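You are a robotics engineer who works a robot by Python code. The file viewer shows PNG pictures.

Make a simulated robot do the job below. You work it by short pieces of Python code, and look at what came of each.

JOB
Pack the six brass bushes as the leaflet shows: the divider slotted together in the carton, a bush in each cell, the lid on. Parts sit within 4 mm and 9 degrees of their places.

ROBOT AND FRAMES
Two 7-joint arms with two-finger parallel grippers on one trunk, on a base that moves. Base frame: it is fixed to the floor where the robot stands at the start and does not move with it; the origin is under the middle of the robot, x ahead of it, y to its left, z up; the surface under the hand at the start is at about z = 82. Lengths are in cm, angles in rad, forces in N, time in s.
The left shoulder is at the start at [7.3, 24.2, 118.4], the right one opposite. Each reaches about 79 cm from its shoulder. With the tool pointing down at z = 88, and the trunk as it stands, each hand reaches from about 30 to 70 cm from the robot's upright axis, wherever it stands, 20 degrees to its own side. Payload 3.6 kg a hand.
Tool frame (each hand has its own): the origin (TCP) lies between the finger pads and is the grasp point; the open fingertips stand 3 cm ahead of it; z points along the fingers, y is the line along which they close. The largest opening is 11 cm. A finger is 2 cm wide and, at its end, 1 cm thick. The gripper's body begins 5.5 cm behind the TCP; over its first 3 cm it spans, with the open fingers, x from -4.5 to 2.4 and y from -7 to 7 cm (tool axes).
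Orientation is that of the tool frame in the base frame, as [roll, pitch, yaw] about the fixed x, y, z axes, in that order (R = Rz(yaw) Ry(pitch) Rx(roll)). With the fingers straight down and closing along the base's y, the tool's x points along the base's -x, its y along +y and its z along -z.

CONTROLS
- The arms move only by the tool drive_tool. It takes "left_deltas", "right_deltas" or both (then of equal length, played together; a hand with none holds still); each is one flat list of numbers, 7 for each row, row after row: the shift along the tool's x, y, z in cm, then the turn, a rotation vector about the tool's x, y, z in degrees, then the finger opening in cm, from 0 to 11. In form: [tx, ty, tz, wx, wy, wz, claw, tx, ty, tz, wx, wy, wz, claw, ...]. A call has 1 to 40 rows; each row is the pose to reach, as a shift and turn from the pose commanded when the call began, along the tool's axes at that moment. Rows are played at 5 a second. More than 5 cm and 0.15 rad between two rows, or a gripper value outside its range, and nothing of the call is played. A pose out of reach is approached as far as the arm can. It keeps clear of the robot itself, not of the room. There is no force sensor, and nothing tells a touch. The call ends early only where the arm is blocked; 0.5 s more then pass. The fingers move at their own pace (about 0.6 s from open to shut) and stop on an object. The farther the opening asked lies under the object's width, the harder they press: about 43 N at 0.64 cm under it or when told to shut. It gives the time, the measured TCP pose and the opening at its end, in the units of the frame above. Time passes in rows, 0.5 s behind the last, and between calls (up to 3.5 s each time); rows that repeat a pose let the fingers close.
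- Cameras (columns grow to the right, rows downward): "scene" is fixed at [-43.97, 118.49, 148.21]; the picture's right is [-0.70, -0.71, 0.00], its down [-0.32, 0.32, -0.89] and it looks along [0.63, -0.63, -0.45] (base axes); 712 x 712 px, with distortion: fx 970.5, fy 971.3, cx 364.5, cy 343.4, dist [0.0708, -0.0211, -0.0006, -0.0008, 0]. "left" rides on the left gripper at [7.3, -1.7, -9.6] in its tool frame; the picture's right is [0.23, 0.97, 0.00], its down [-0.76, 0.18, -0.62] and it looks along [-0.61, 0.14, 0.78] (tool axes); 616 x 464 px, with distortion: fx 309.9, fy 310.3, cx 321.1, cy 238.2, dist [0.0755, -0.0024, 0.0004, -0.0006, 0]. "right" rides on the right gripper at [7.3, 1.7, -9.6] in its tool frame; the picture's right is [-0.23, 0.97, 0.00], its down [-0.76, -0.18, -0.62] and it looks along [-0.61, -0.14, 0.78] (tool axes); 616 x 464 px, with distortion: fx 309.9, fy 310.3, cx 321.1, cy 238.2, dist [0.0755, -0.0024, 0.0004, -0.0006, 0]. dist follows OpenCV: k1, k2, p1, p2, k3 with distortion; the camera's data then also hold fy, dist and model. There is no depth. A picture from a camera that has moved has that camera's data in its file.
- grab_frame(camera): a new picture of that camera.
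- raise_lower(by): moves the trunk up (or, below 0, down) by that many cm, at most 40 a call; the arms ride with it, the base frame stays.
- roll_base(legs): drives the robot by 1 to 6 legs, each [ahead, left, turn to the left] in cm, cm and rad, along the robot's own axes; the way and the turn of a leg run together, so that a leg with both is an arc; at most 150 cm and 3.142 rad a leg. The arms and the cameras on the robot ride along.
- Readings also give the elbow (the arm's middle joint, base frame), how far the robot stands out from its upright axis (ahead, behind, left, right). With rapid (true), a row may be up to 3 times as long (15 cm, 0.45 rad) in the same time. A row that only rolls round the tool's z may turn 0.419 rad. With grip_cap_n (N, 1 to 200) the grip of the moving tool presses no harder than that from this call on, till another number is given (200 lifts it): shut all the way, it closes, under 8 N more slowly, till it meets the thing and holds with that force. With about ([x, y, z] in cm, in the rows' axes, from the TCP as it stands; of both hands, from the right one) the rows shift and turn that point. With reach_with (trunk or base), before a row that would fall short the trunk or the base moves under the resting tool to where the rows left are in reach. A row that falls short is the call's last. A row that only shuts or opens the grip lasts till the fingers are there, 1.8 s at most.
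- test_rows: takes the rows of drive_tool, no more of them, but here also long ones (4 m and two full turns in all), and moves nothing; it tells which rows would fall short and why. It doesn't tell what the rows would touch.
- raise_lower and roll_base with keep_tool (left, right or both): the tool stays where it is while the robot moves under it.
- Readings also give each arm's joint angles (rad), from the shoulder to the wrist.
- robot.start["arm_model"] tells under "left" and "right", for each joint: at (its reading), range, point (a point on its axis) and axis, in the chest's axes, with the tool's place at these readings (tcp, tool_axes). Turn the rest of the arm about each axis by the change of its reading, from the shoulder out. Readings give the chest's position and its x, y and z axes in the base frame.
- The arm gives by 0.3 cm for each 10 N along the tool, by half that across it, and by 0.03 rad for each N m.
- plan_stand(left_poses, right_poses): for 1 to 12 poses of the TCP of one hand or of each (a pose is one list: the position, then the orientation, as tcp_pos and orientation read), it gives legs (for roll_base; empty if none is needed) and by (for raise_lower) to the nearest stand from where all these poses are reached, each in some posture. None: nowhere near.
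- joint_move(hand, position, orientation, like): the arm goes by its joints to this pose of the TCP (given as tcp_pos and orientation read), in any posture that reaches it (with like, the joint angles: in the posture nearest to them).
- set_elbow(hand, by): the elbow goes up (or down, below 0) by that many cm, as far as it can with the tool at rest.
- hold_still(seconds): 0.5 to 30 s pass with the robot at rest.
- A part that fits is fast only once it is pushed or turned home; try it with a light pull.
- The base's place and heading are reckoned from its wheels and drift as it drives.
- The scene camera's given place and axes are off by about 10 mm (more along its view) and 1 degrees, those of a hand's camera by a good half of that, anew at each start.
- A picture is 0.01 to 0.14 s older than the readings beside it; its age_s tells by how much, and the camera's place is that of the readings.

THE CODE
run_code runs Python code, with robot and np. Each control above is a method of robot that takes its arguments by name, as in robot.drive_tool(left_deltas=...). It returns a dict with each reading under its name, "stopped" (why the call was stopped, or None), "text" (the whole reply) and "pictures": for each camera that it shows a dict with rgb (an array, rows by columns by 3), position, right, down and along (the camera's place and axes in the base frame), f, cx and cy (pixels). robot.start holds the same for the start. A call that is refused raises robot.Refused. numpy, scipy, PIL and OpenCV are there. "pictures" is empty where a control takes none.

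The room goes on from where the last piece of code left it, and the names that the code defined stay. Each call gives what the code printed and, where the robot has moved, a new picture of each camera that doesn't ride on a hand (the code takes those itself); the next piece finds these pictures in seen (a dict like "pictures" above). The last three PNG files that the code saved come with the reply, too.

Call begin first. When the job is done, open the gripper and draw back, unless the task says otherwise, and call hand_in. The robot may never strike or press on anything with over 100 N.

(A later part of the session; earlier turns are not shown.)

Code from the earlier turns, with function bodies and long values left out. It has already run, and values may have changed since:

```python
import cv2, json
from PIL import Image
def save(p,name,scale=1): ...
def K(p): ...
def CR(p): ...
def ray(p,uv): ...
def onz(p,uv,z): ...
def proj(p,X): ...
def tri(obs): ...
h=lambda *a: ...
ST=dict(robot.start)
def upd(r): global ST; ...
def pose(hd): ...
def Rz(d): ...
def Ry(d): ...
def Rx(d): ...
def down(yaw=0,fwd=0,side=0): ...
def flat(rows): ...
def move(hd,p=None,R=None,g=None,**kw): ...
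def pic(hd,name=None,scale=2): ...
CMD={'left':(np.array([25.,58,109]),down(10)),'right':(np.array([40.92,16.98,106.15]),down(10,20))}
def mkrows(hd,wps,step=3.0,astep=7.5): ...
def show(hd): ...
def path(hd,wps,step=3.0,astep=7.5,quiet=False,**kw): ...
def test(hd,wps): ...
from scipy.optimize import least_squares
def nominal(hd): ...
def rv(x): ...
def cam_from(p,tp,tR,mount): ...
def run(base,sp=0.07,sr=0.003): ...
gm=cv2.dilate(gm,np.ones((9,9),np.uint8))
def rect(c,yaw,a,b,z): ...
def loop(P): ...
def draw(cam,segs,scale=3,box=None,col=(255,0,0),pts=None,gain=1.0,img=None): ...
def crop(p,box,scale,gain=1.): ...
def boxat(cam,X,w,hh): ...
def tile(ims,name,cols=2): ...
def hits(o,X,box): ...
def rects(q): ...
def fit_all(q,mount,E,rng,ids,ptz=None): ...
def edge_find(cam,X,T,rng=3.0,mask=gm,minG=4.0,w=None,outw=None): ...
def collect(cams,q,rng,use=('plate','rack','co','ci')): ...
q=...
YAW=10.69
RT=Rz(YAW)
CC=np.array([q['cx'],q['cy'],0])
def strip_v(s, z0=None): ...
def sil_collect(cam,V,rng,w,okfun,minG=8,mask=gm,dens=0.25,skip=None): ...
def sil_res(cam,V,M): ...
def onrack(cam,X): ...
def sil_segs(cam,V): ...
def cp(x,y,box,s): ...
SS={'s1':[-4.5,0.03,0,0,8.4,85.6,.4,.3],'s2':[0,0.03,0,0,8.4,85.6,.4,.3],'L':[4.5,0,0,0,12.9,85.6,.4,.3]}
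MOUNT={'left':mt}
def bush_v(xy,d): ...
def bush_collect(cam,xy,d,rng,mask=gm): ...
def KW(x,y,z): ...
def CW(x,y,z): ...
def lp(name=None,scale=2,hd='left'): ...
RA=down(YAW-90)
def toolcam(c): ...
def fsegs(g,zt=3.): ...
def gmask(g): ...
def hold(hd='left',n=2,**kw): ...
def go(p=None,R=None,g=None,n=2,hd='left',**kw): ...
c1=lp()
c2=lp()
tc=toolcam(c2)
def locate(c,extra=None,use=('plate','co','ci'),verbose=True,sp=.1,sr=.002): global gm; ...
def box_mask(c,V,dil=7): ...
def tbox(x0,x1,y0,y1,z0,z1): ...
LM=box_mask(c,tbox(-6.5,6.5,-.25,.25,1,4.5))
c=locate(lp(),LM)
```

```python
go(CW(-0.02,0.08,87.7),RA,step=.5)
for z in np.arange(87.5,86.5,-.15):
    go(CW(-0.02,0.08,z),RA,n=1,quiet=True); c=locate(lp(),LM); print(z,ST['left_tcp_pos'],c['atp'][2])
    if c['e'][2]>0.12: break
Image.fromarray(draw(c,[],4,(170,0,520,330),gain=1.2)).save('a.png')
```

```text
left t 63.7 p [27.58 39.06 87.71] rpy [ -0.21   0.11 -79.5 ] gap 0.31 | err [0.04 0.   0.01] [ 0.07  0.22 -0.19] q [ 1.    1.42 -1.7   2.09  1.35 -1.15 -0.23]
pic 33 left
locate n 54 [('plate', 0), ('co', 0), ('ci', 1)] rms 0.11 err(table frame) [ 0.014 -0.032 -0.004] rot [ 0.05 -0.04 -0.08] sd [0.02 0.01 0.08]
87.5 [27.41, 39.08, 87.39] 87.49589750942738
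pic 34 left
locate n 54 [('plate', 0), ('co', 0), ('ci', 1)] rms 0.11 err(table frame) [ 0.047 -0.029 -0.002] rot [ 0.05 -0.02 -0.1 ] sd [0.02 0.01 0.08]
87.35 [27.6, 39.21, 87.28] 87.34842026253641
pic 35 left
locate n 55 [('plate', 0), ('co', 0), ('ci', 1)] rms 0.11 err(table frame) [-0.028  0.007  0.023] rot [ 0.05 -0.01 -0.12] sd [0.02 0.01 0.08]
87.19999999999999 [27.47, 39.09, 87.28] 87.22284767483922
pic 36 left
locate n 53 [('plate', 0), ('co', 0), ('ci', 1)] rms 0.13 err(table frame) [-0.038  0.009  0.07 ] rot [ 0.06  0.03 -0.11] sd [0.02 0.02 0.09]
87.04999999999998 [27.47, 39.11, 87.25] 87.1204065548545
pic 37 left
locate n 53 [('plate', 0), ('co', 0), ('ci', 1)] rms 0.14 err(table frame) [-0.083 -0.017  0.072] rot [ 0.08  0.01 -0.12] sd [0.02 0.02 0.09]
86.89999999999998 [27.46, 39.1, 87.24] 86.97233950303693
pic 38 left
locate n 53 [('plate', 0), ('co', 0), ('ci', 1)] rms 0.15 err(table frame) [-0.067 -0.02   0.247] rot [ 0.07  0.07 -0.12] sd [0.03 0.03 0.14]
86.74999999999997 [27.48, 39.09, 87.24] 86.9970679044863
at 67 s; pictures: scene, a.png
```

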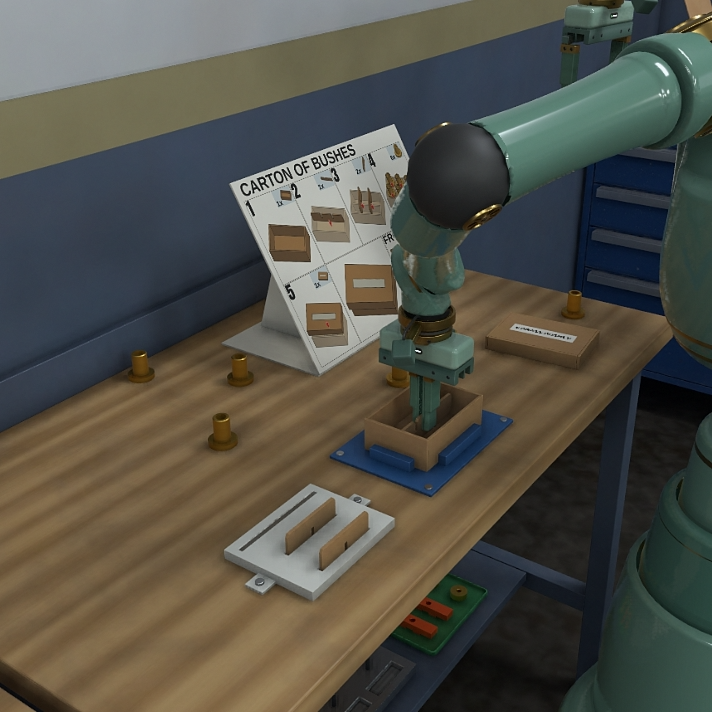

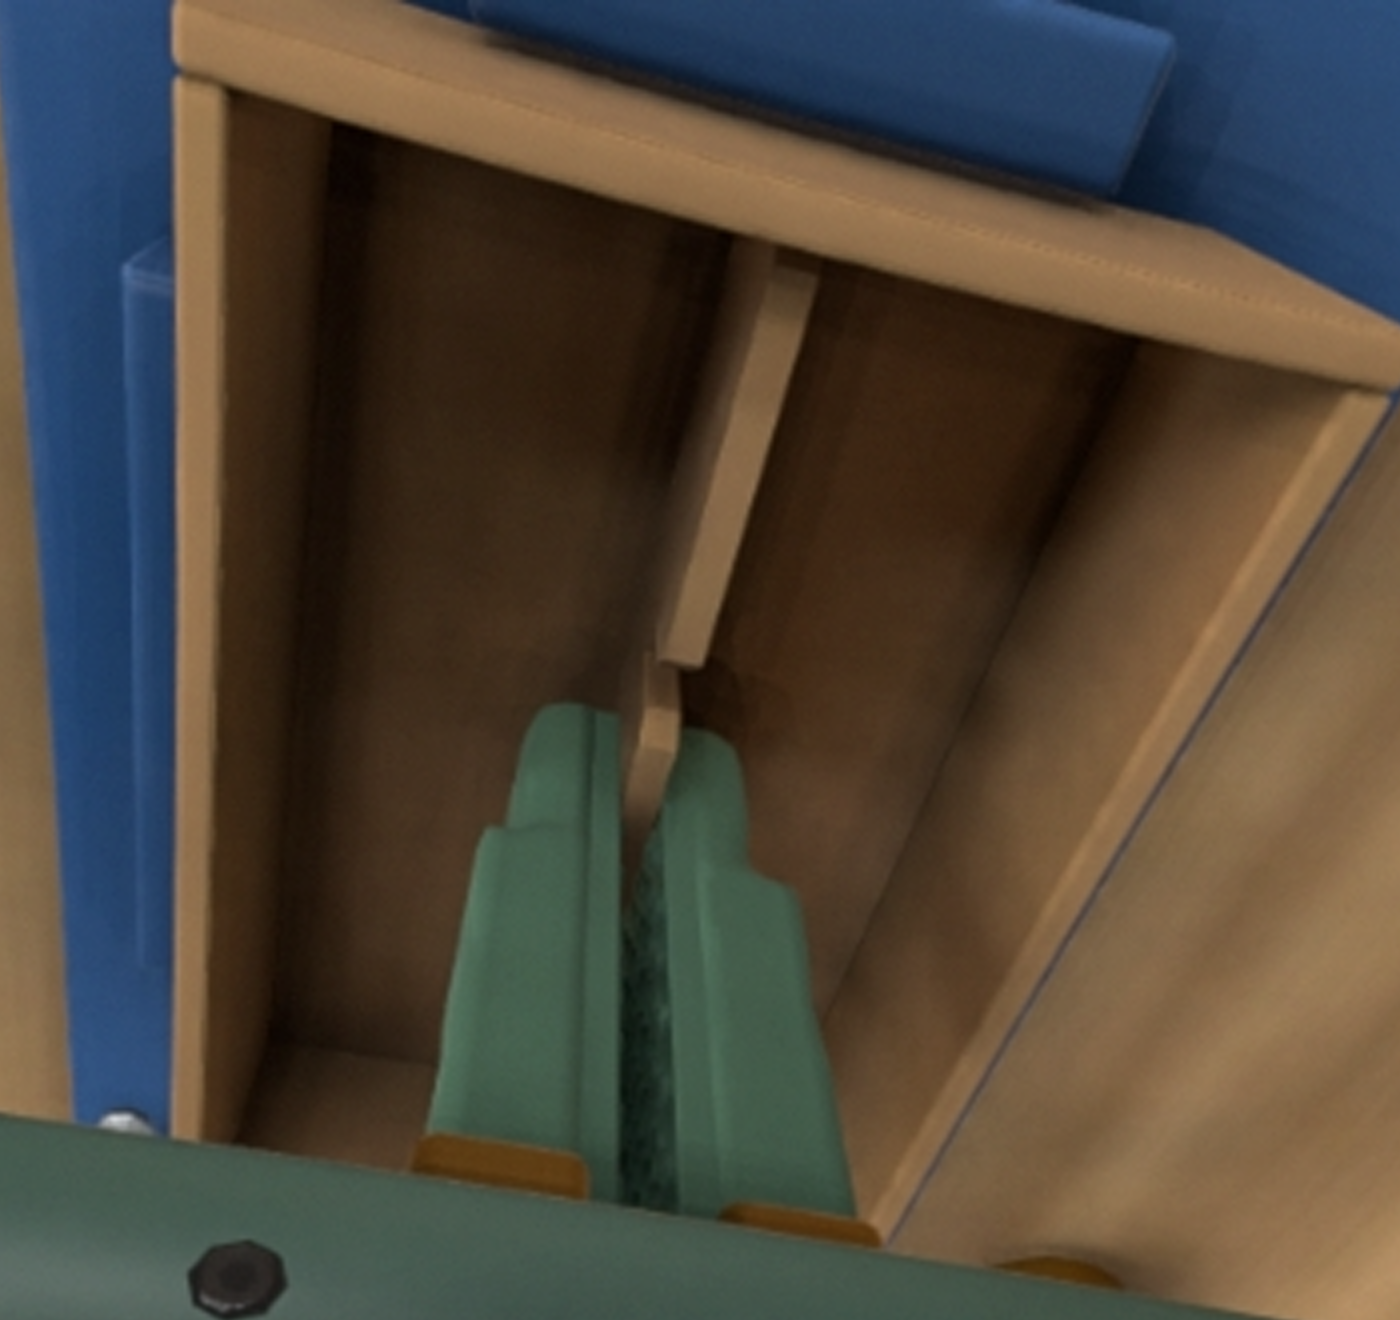

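```python
go(CW(-0.02,0.08,87.24),RA,n=2)
path('left',[(None,None,0.7),(None,None,1.1),(None,None,1.6),(None,None,2.0),(None,None,2.0)])
go(CW(-0.02,0.08,90.5),RA,step=1,n=0)
go(CW(0,3,95),RA,g=3,step=2)
c=locate(lp())
def longV(x=0,y=0,yaw=0,lean=0,zt=86.22,L_=12.84):
    H=3.2;ch=.3;prof=[(-L_/2,0),(-L_/2,H-ch),(-L_/2+ch,H),(L_/2-ch,H),(L_/2,H-ch),(L_/2,0)]
    V=np.array([(sx*.2,yy,z) for sx in(-1,1) for yy,z in prof])
    return (V@(Rz(yaw)@Ry(lean)).T+[x,y,zt-H])@RT.T+CC
def topsegs(V): return loop(V[[2,3,9,8]])
Image.fromarray(draw(c,topsegs(longV()),4,(170,0,520,330),gain=1.3)).save('a.png')
```

```text
left t 67.7 p [27.41 38.9  87.09] rpy [ -0.21   0.06 -79.39] gap 0.31 | err [-0.13 -0.16 -0.15] [ 0.02  0.21 -0.08] q [ 0.99  1.42 -1.7   2.08  1.34 -1.14 -0.23]
left t 69.1 p [27.56 39.16 87.15] rpy [ -0.15   0.11 -79.45] gap 1.96 | err [ 0.02  0.1  -0.09] [ 0.09  0.17 -0.14] q [ 0.99  1.41 -1.7   2.08  1.34 -1.14 -0.23]
left t 70.3 p [27.36 38.99 90.63] rpy [ -0.15   0.11 -79.45] gap 1.96 | err [-0.18 -0.07  0.13] [ 0.09  0.17 -0.14] q [ 1.03  1.48 -1.66  2.17  1.42 -1.23 -0.23]
left t 71.5 p [27.11 41.93 94.79] rpy [ -0.15   0.11 -79.45] gap 2.97 | err [ 0.09 -0.   -0.21] [ 0.09  0.17 -0.14] q [ 1.08  1.62 -1.59  2.21  1.58 -1.3  -0.35]
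pic 39 left
locate n 76 [('plate', 0), ('plate', 2), ('co', 0), ('co', 2), ('ci', 1)] rms 0.09 err(table frame) [ 0.017 -0.053 -0.038] rot [ 0.02  0.1  -0.16] sd [0.01 0.01 0.01]
at 71 s; pictures: scene, a.png
```

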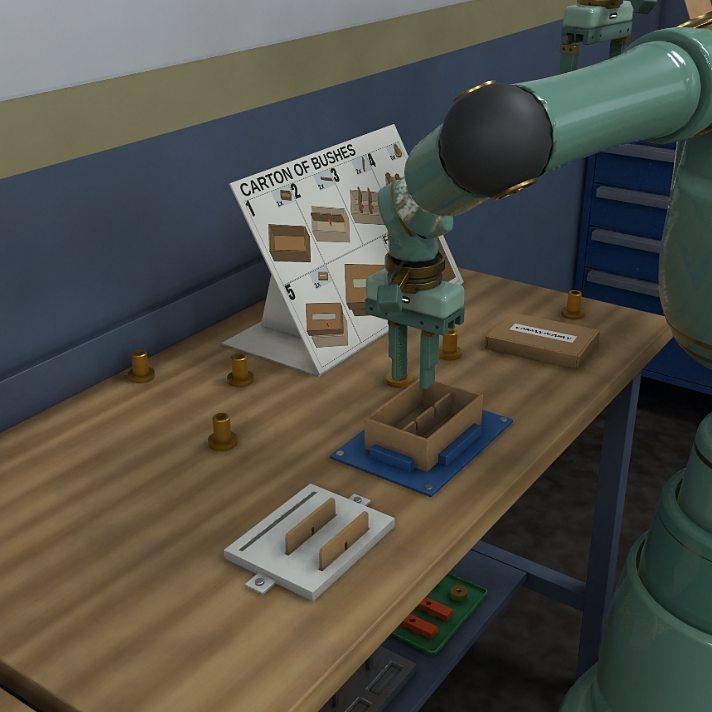

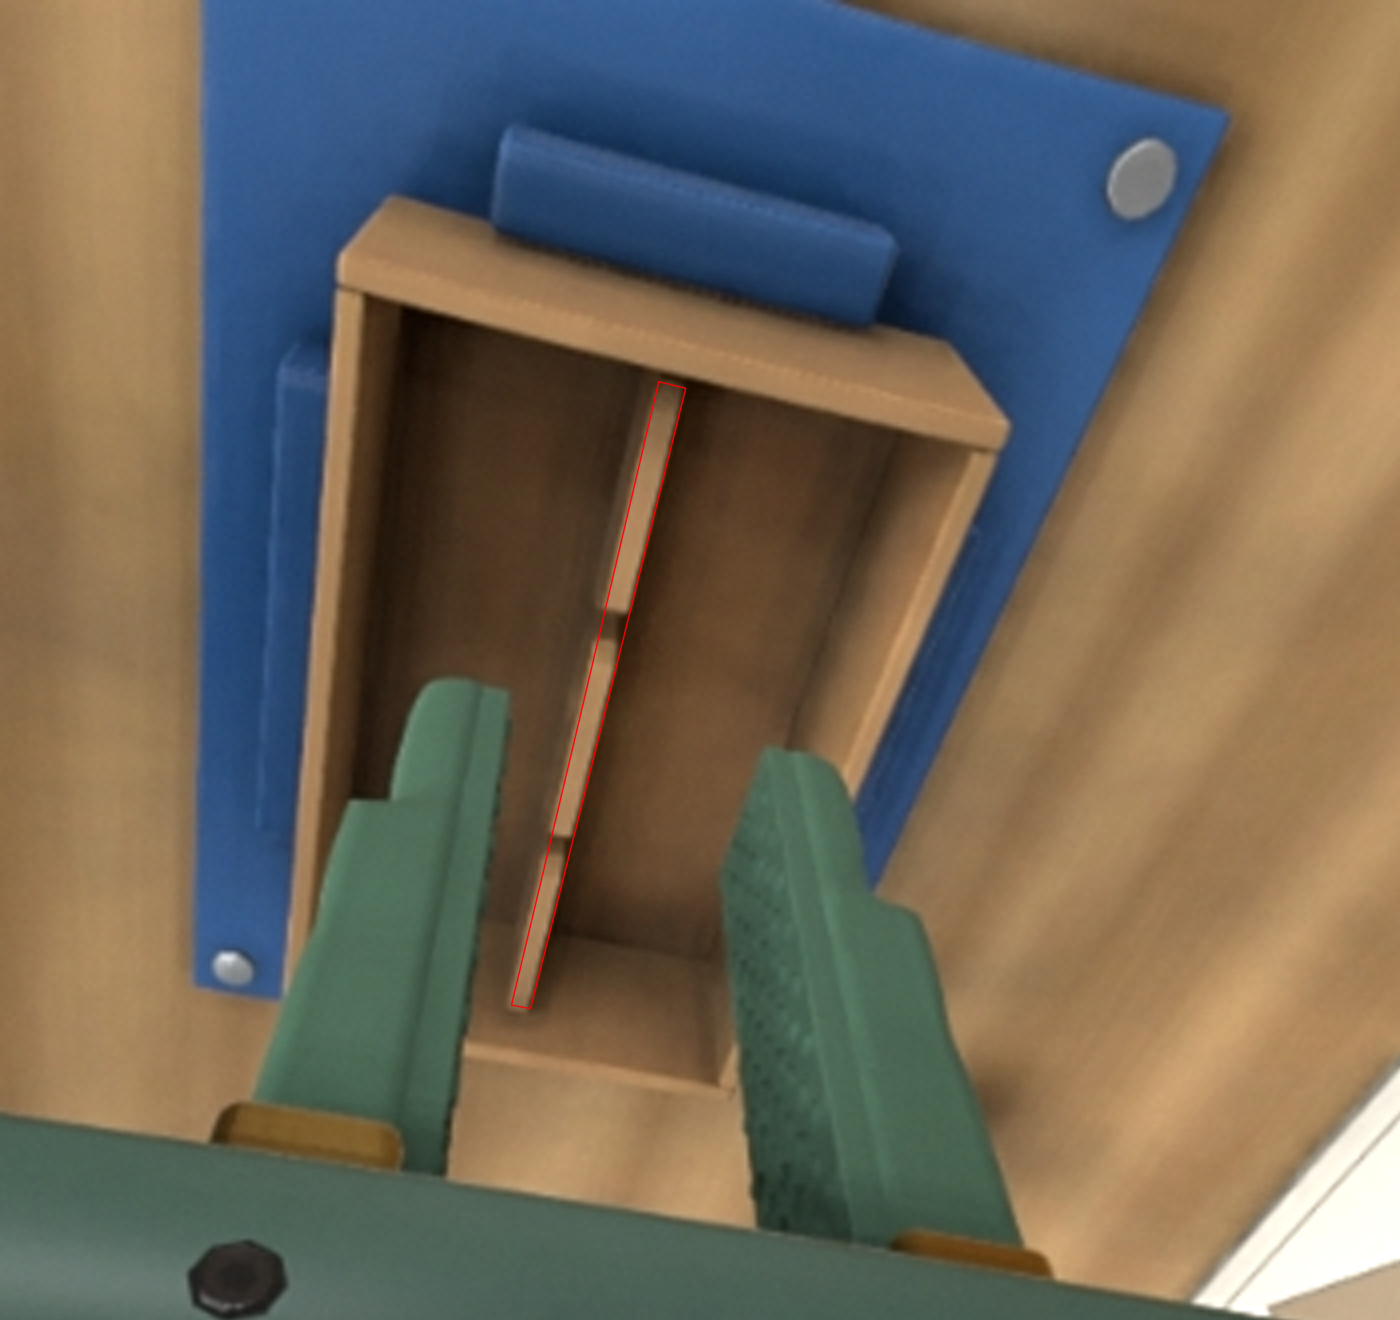

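```python
RB=down(YAW)
go(CW(-3,1.5,94),RB,g=8)
cs=locate(lp())
Image.fromarray(draw(cs,topsegs(longV()),5,(150,40,490,300),gain=1.4)).save('a.png')
```

```text
left t 74.3 p [24.18 39.84 93.9 ] rpy [ 0.26  0.11 10.58] gap 7.98 | err [-0.17 -0.06 -0.1 ] [ 0.24  0.16 -0.11] q [ 0.99  1.65 -1.57  2.32  1.47 -1.27  1.33]
pic 40 left
locate n 77 [('plate', 1), ('plate', 3), ('co', 1), ('co', 3), ('ci', 0)] rms 0.07 err(table frame) [-0.013 -0.014  0.009] rot [ 0.07  0.03 -0.03] sd [0.01 0.01 0.01]
at 74 s; pictures: scene, a.png
```

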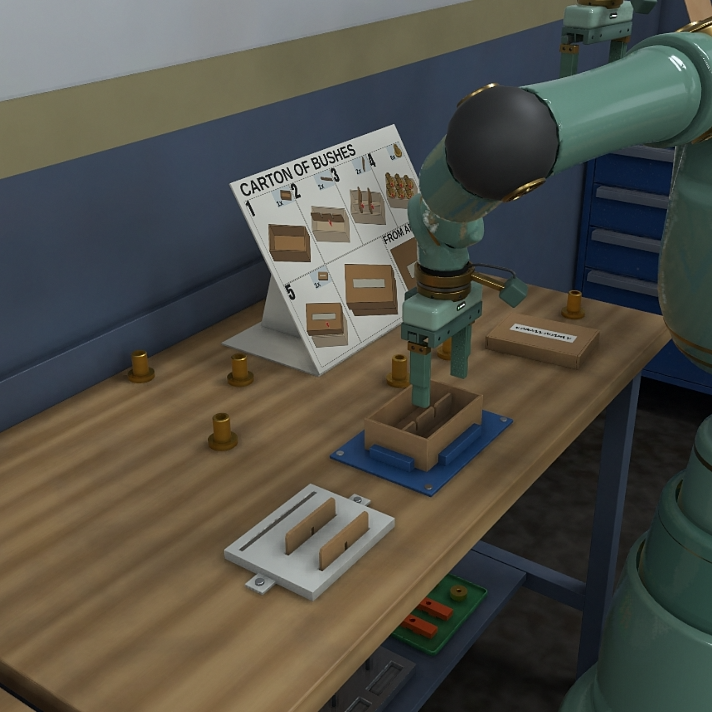

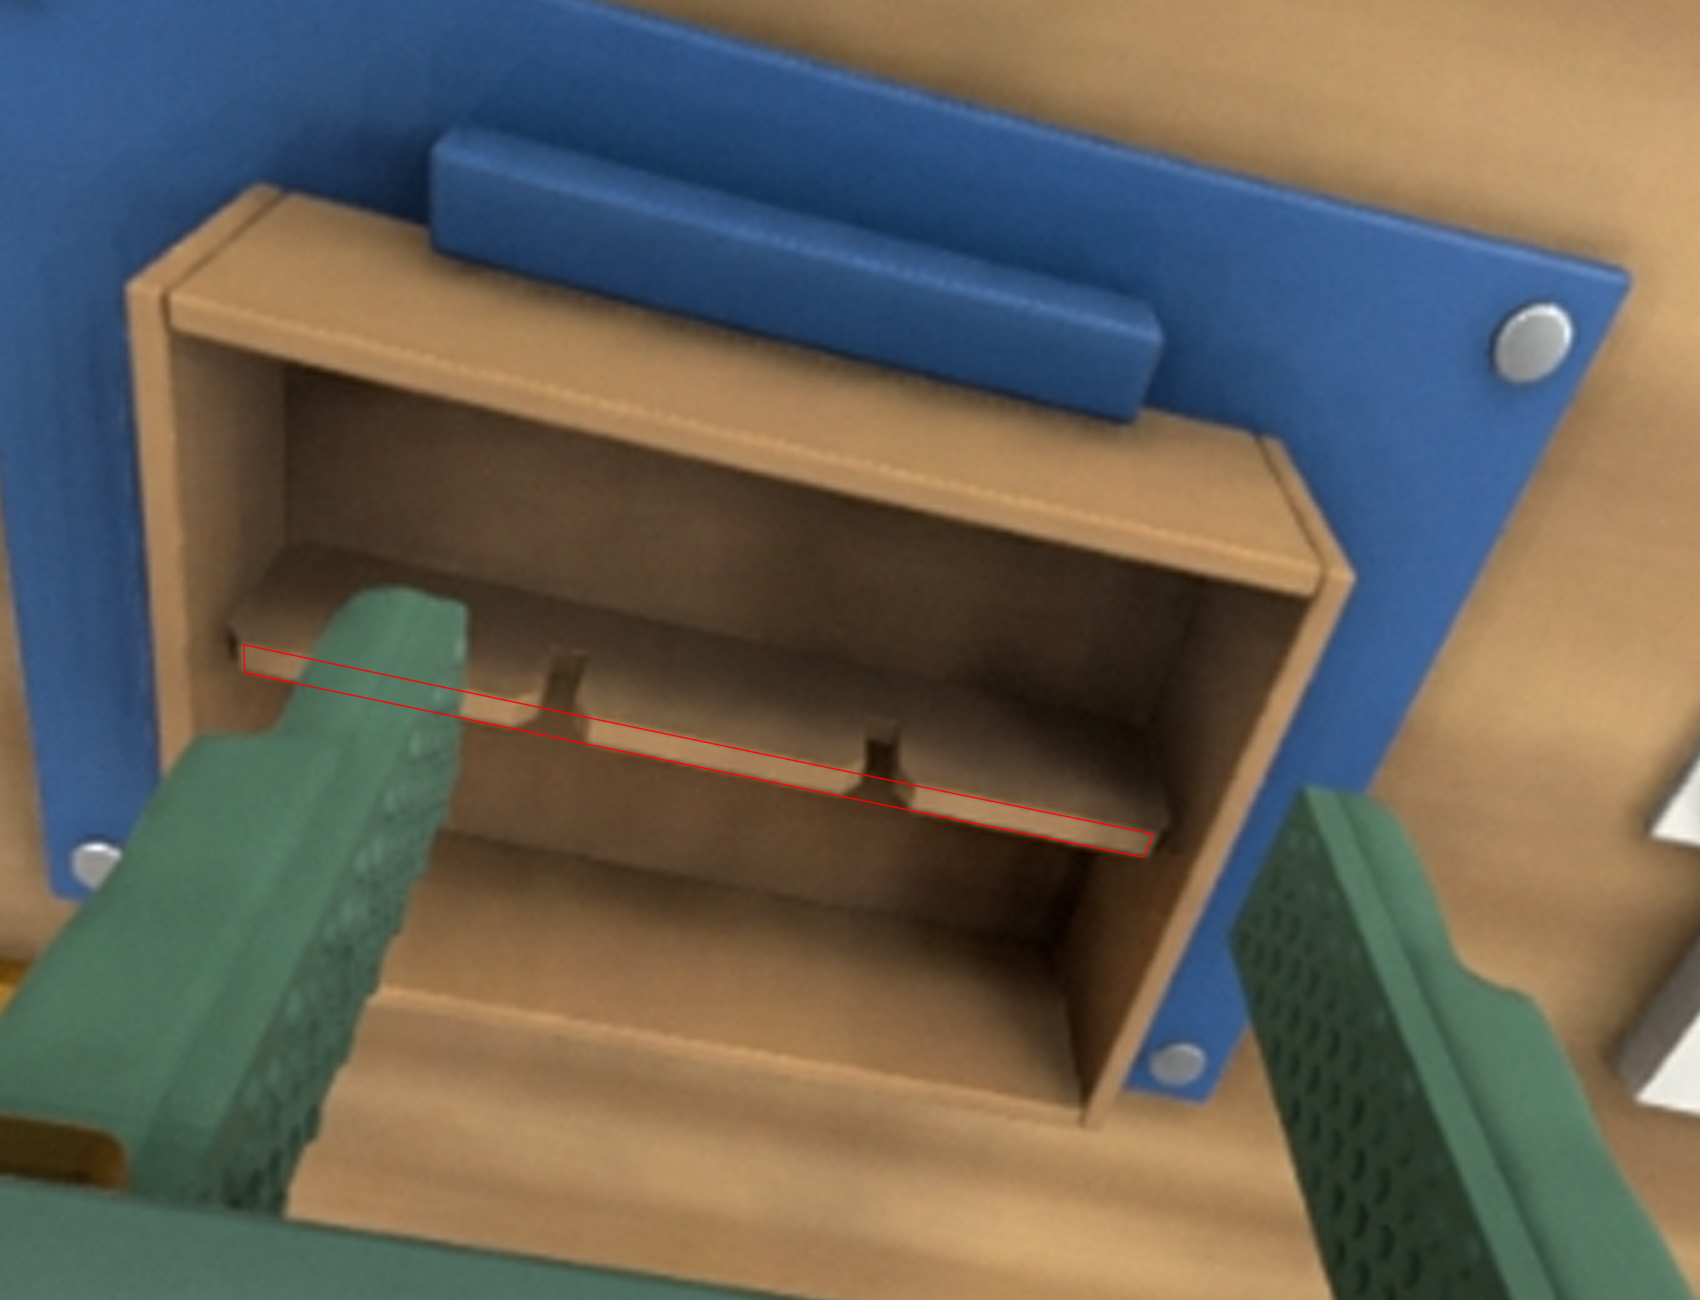

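```python
def onplane(c,uv,P0,n):
    d=ray(c,uv); o=np.array(c['position']); return o+d*(((P0-o)@n)/(d@n))[:,None]
def toC(X): return (np.array(X)-CC)@RT
print(toC(onplane(cs,[cp(*a,(150,40),5) for a in[(554,648),(587,654),(541,688),(579,696),(867,720),(899,726),(862,764),(899,770)]],CW(-.22,0,0),RT[:,0])))
print(toC(onz(cs,[cp(*a,(150,40),5) for a in[(512,727),(587,743),(843,795),(912,810)]],86.22)))
path('left',[(CW(-3,6,96),RB,2.0),(KW(0.01,-1.8,92),RA,2.0)],step=2.5)
go(KW(0.03,-1.8,86.7),RA,2.0,step=1.0)
c=lp()
Image.fromarray(draw(c,sum([sil_segs(c,strip_v(SS[k])) for k in('s1','s2')],[])+loop(rects(q)['rack'][0]),4,(170,0,520,330))).save('a.png')
```

```text
[[-0.22  -2.467 84.601]
 [-0.22  -2.013 84.568]
 [-0.22  -2.454 85.76 ]
 [-0.22  -1.948 85.758]
 [-0.22   2.019 84.744]
 [-0.22   2.491 84.722]
 [-0.22   1.957 85.988]
 [-0.22   2.48  85.944]]
[[ 0.183 -2.721 86.22 ]
 [ 0.19  -1.728 86.22 ]
 [ 0.181  1.784 86.22 ]
 [ 0.196  2.765 86.22 ]]
left t 77.7 p [22.32 61.62 91.98] rpy [ -0.21   0.06 -79.39] gap 2.04 | err [ 0.01  0.04 -0.02] [ 0.02  0.21 -0.08] q [ 1.03  1.78 -1.69  1.66  1.92 -0.98 -1.28]
left t 79.6 p [22.34 61.6  86.66] rpy [ -0.21   0.06 -79.27] gap 2.04 | err [ 0.01  0.02 -0.04] [0.02 0.21 0.04] q [ 0.97  1.66 -1.78  1.54  1.9  -0.81 -1.35]
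pic 41 left
at 80 s; pictures: scene, a.png
```

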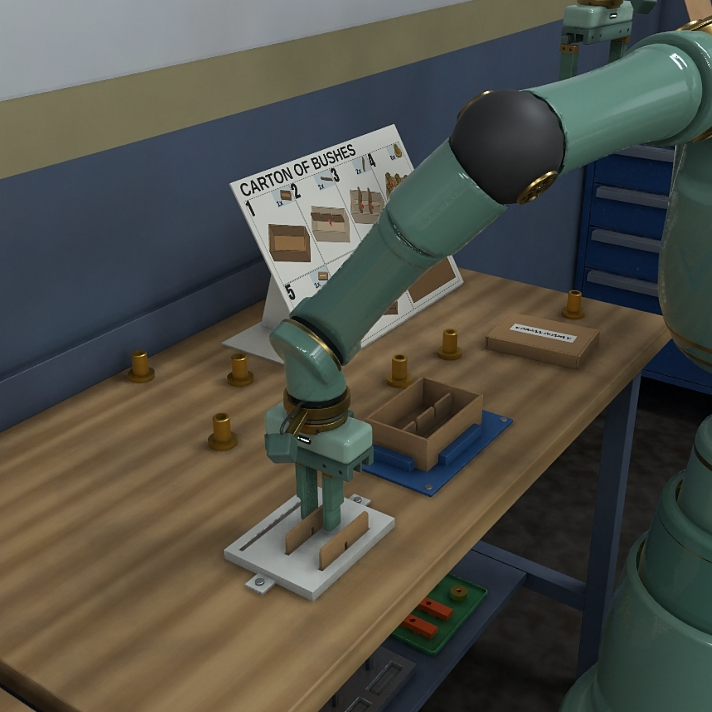

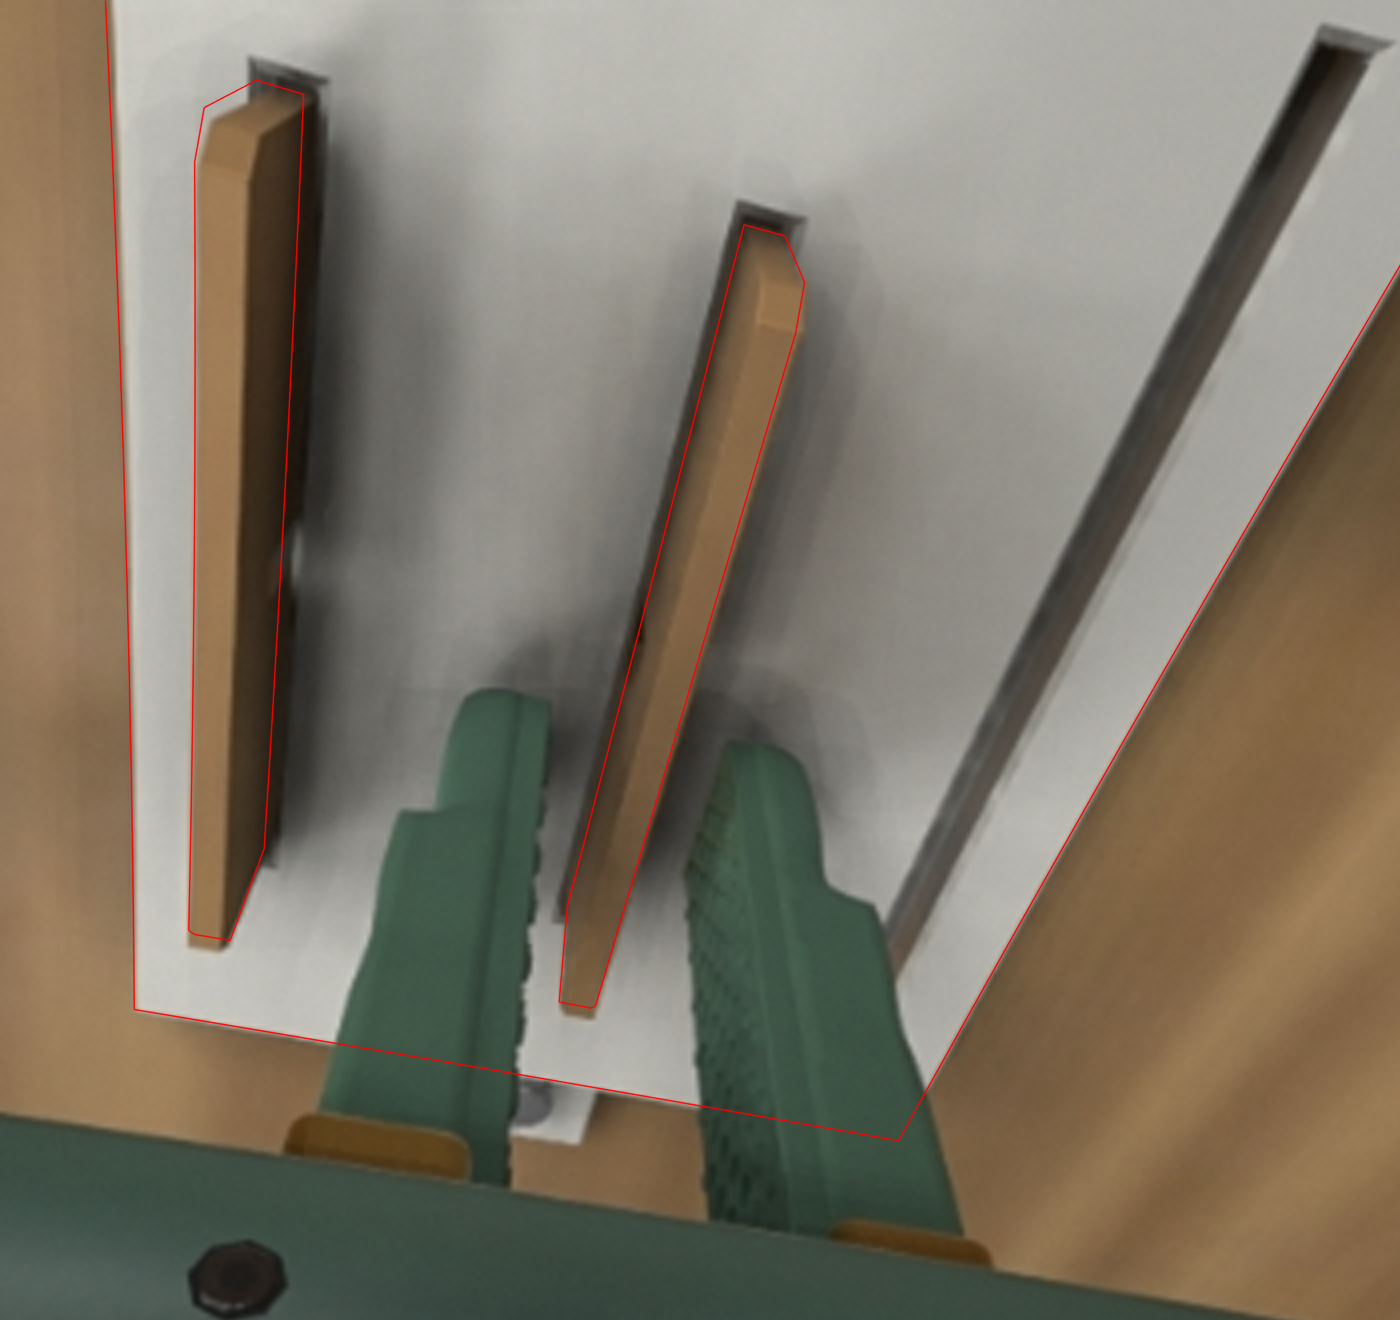

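```python
go(None,None,0.8,n=1,grip_cap_n=40)
go(None,None,0.0,n=4)
c1=lp()
go(KW(0.03,-1.8,89),RA,step=0.6,n=0)
path('left',[(KW(0.03,-1.8,95),RA),(CW(1.75,-2.22,95),RB)],step=2.5)
go(CW(1.75,-2.24,92.2),RB,step=1,n=3)
SM=box_mask(c1,tbox(-2.5,6.1,-.25,.25,1,4.5))
c2=locate(lp(),SM)
tile([crop(c,(260,0,440,220),5,1.2) for c in(c1,c2)],'a.png')
```

```text
left t 80.4 p [22.32 61.57 86.66] rpy [ -0.21   0.06 -79.27] gap 0.8 | err [-0.01 -0.01 -0.04] [0.02 0.21 0.04] q [ 0.97  1.66 -1.78  1.54  1.9  -0.81 -1.35]
left t 81.8 p [22.34 61.59 86.71] rpy [ -0.21   0.06 -79.27] gap 0.32 | err [0.01 0.01 0.01] [0.02 0.21 0.04] q [ 0.97  1.66 -1.78  1.54  1.9  -0.81 -1.35]
pic 42 left
left t 83.0 p [22.35 61.74 89.13] rpy [ -0.21   0.06 -79.27] gap 0.32 | err [0.02 0.16 0.13] [0.02 0.21 0.04] q [ 0.98  1.71 -1.73  1.6   1.9  -0.88 -1.32]
left t 86.5 p [29.54 37.15 94.91] rpy [ 0.03 -0.29 10.58] gap 0.32 | err [-0.16  0.02 -0.09] [ 0.09 -0.28 -0.11] q [ 0.98  1.48 -1.42  2.24  1.6  -1.44  1.43]
left t 87.8 p [29.57 37.11 92.1 ] rpy [ 0.03 -0.17 10.52] gap 0.32 | err [-0.14  0.   -0.1 ] [ 0.07 -0.16 -0.17] q [ 0.93  1.43 -1.45  2.18  1.51 -1.36  1.41]
pic 43 left
locate n 73 [('plate', 1), ('plate', 3), ('co', 1), ('co', 3), ('ci', 0)] rms 0.09 err(table frame) [-0.004 -0.042 -0.074] rot [-0.17 -0.05 -0.22] sd [0.01 0.01 0.01]
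at 88 s; pictures: scene, a.png
```

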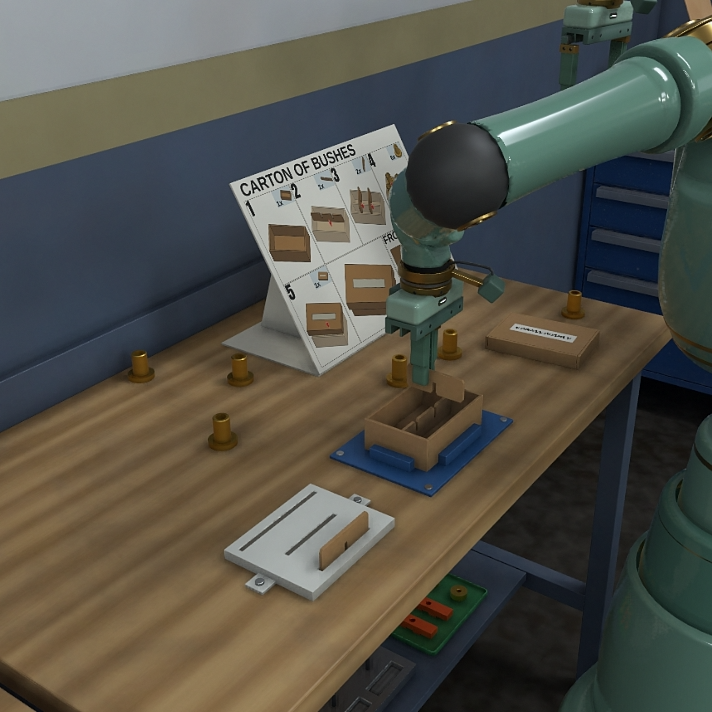

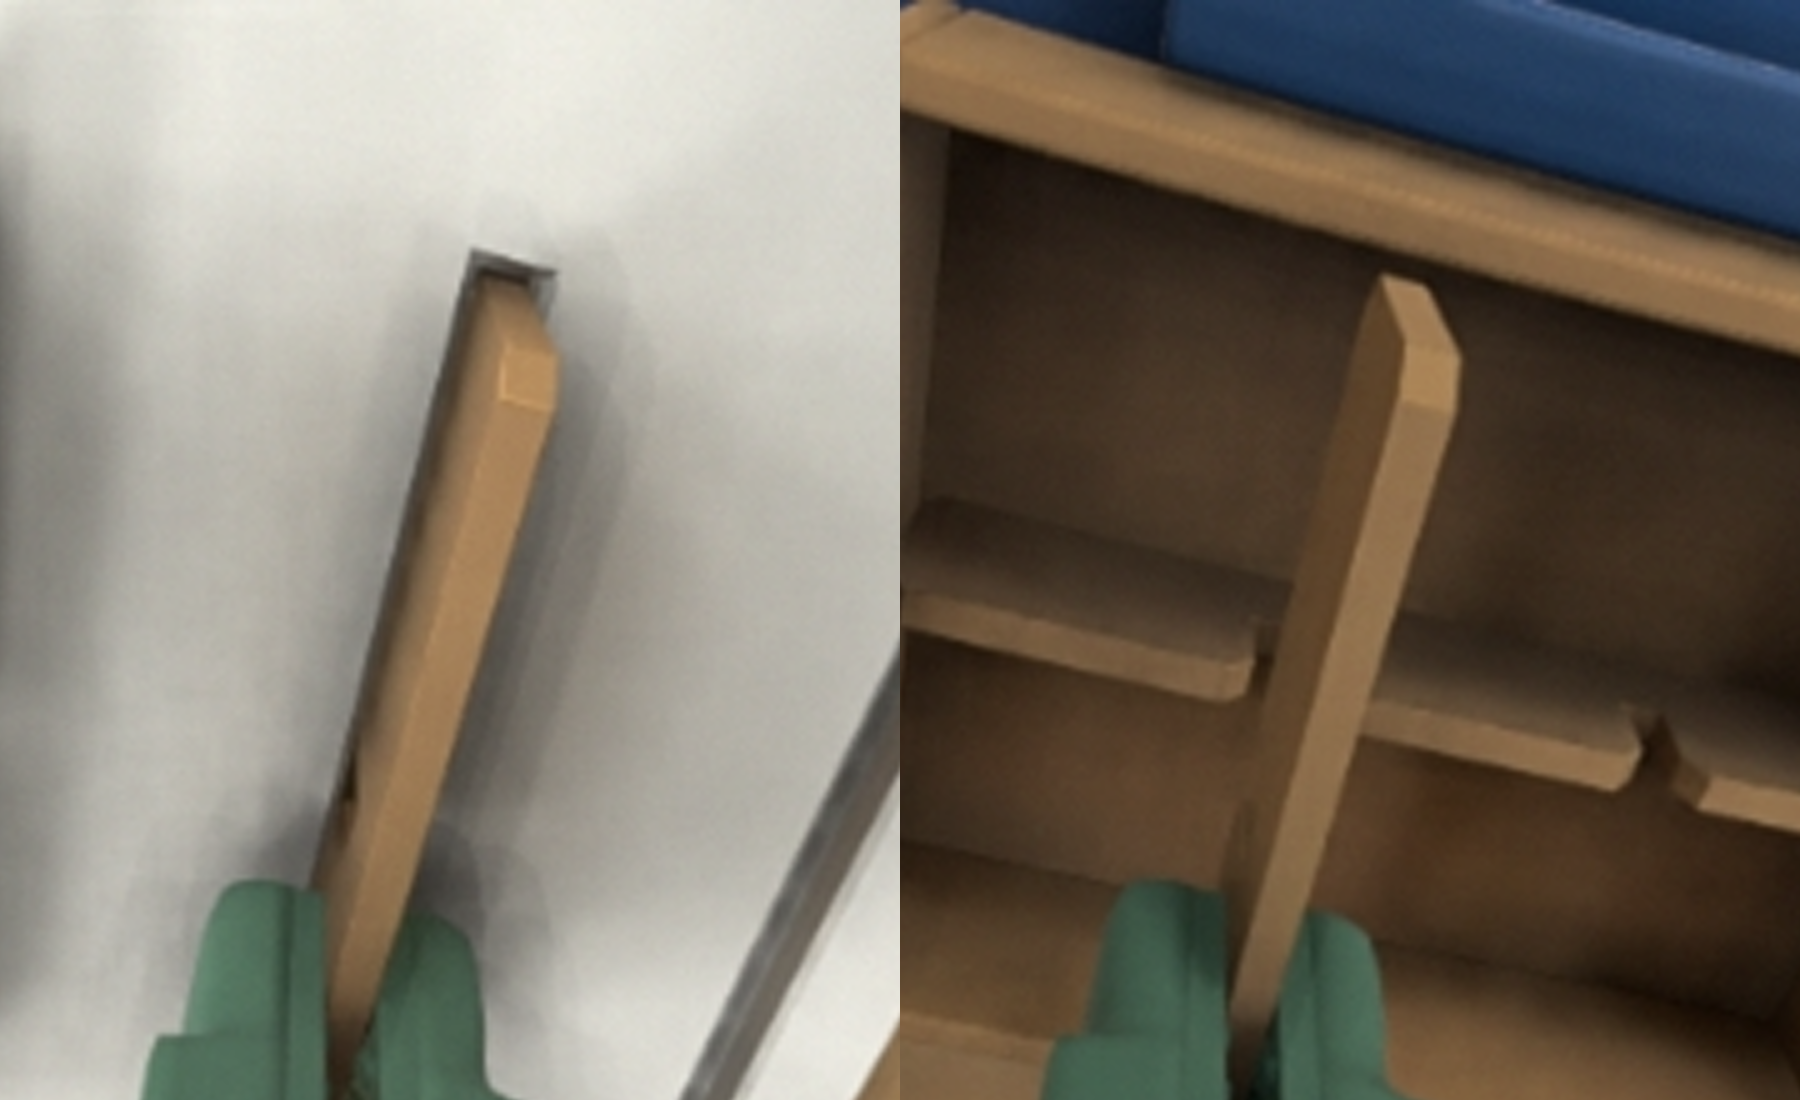

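```python
tc=toolcam(c2)
a=onz(tc,[cp(1406-900,343,(260,0),5),cp(1462-900,357,(260,0),5)],1.37); b=onz(tc,[cp(1383-900,272,(260,0),5),cp(1424-900,283,(260,0),5)],3.97)
print(a,b)
xe=(a[:,0].mean()+b[:,0].mean())/2; off=xe-4.185; yo=(a[:,1].mean()+b[:,1].mean())/2; print(off,yo)
tx,ty=off,-2.22-yo+0.04
go(CW(tx,ty,91.6),RB,step=.5)
c=locate(lp(),SM)
go(CW(tx,ty,90.7),RB,step=.3)
c=locate(lp(),SM)
Image.fromarray(draw(c,[],4,(170,0,520,330),gain=1.3)).save('a.png')
```

```text
[[ 5.972 -0.164  1.37 ]
 [ 5.977  0.228  1.37 ]] [[ 5.972 -0.13   3.97 ]
 [ 5.973  0.21   3.97 ]]
1.78868584283632 0.035955359971205414
left t 88.7 p [29.69 37.16 91.56] rpy [ 0.03 -0.17 10.52] gap 0.32 | err [-0.05  0.02 -0.04] [ 0.07 -0.16 -0.17] q [ 0.92  1.42 -1.45  2.17  1.49 -1.35  1.41]
pic 44 left
locate n 57 [('plate', 3), ('co', 3), ('ci', 0)] rms 0.09 err(table frame) [ 0.02  -0.028  0.049] rot [-0.04 -0.02 -0.23] sd [0.01 0.01 0.08]
left t 89.8 p [29.66 37.12 90.66] rpy [ 0.03 -0.17 10.52] gap 0.32 | err [-0.08 -0.02 -0.04] [ 0.07 -0.16 -0.17] q [ 0.9   1.41 -1.46  2.15  1.47 -1.33  1.4 ]
pic 45 left
locate n 58 [('plate', 3), ('co', 3), ('ci', 0)] rms 0.11 err(table frame) [-0.009 -0.021  0.042] rot [-0.04 -0.03 -0.21] sd [0.01 0.01 0.08]
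at 90 s; pictures: scene, a.png
```

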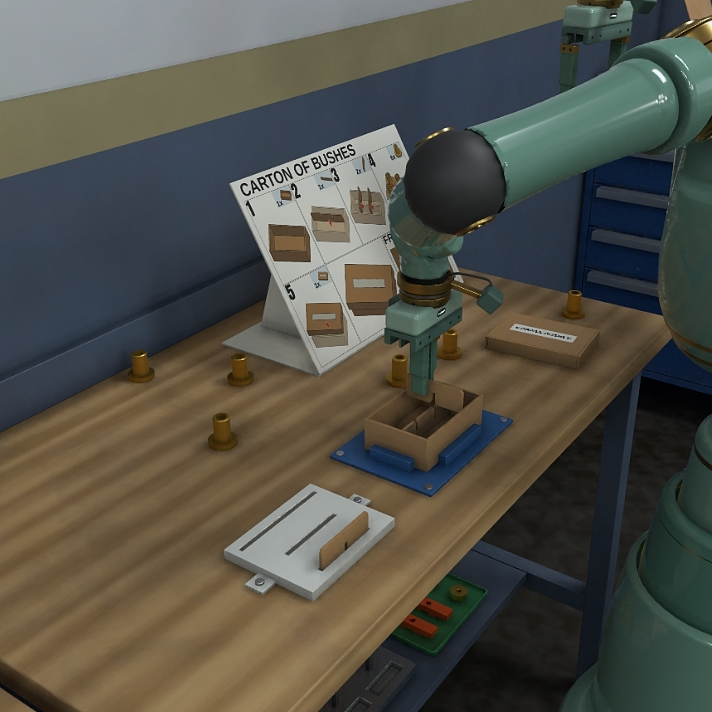

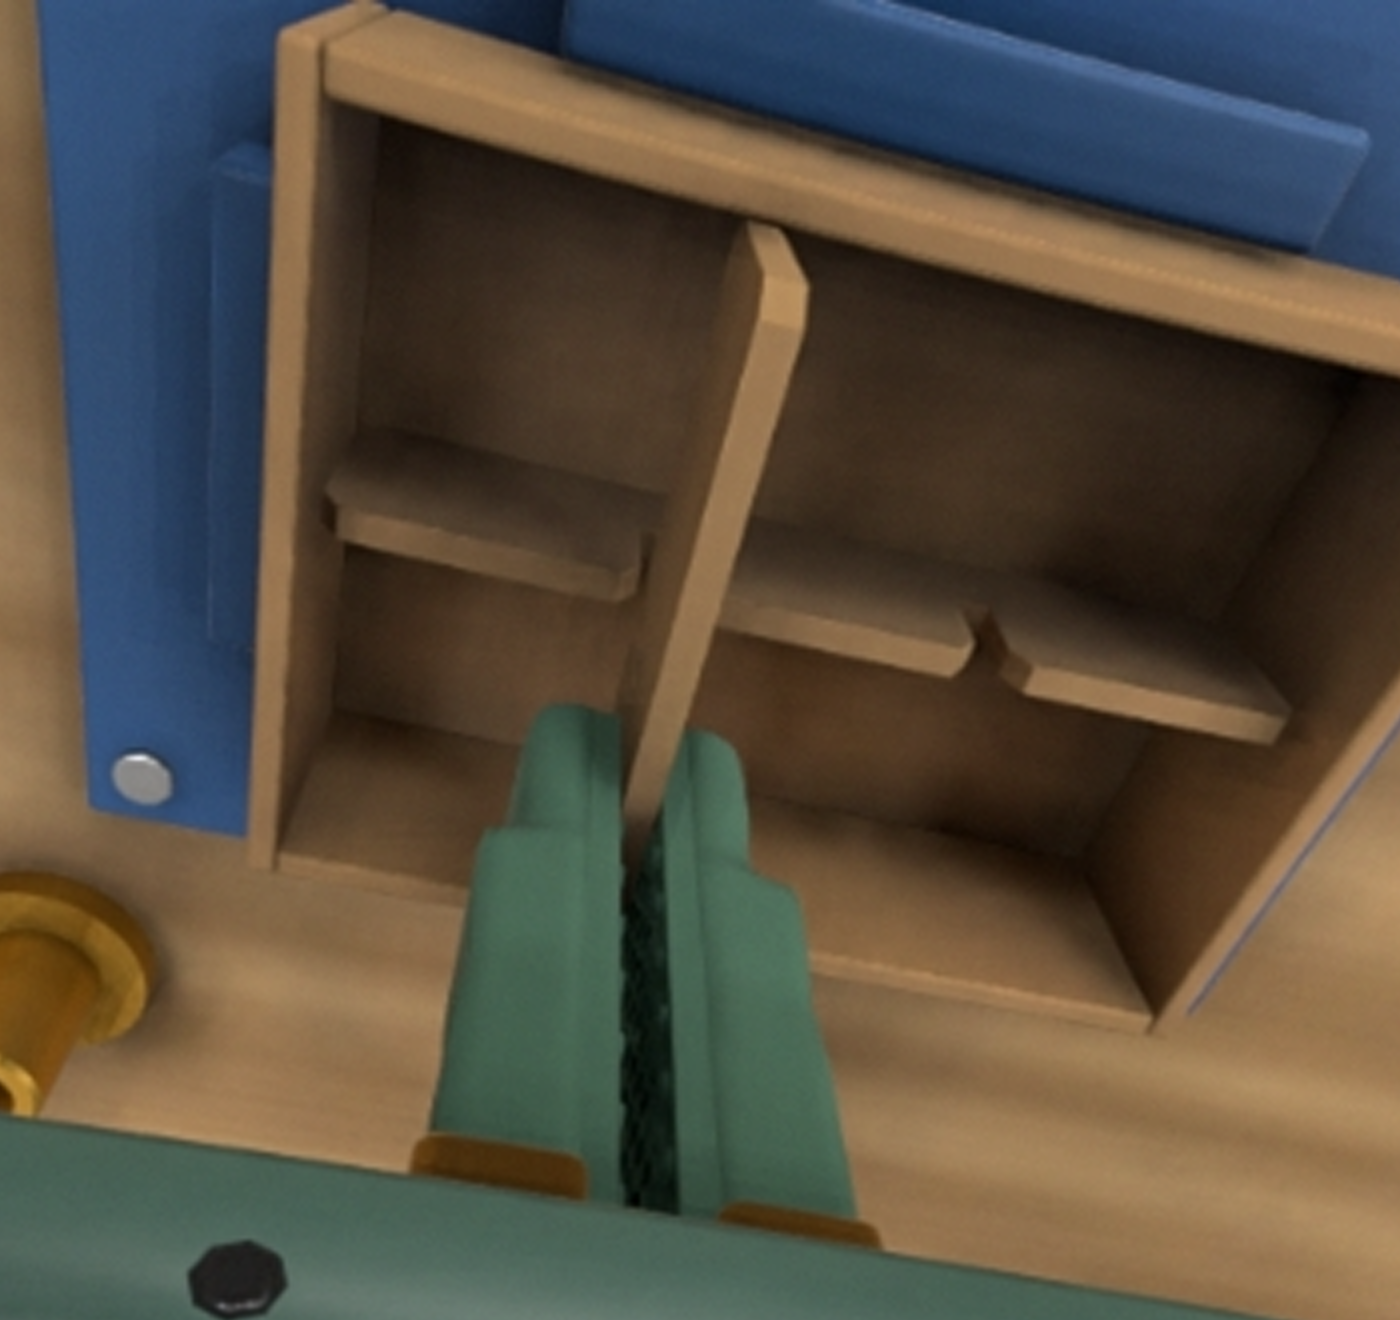

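```python
def descend(x,y,R,zs,lim=0.3,step=.25,W=None):
    W=W or CW
    for z in zs:
        go(W(x,y,z),R,step=step,n=1,quiet=True); m=np.array(ST['left_tcp_pos']); d=RT.T@(m-CMD['left'][0])
        print(round(z,2),'lag',d.round(2),'gap',ST['left_finger_gap'])
        if d[2]>lim: return False
    return True
ok=descend(tx,ty,RB,[89.9,89.2,88.8,88.4,88.0,87.6,87.35])
c=locate(lp(),SM)
Image.fromarray(draw(c,[],4,(170,0,520,330),gain=1.5)).save('a.png')
```

```text
89.9 lag [-0.12  0.03 -0.04] gap 0.32
89.2 lag [-0.07  0.13 -0.13] gap 0.32
88.8 lag [ 0.02  0.08 -0.08] gap 0.32
88.4 lag [ 0.06  0.06 -0.05] gap 0.32
88.0 lag [-0.08  0.21 -0.18] gap 0.32
87.6 lag [ 0.02  0.08 -0.16] gap 0.32
87.35 lag [-0.12  0.12 -0.04] gap 0.32
pic 46 left
locate n 57 [('plate', 3), ('co', 3), ('ci', 0)] rms 0.1 err(table frame) [-0.019  0.043  0.053] rot [-0.06 -0.04 -0.23] sd [0.02 0.02 0.08]
at 95 s; pictures: scene, a.png
```

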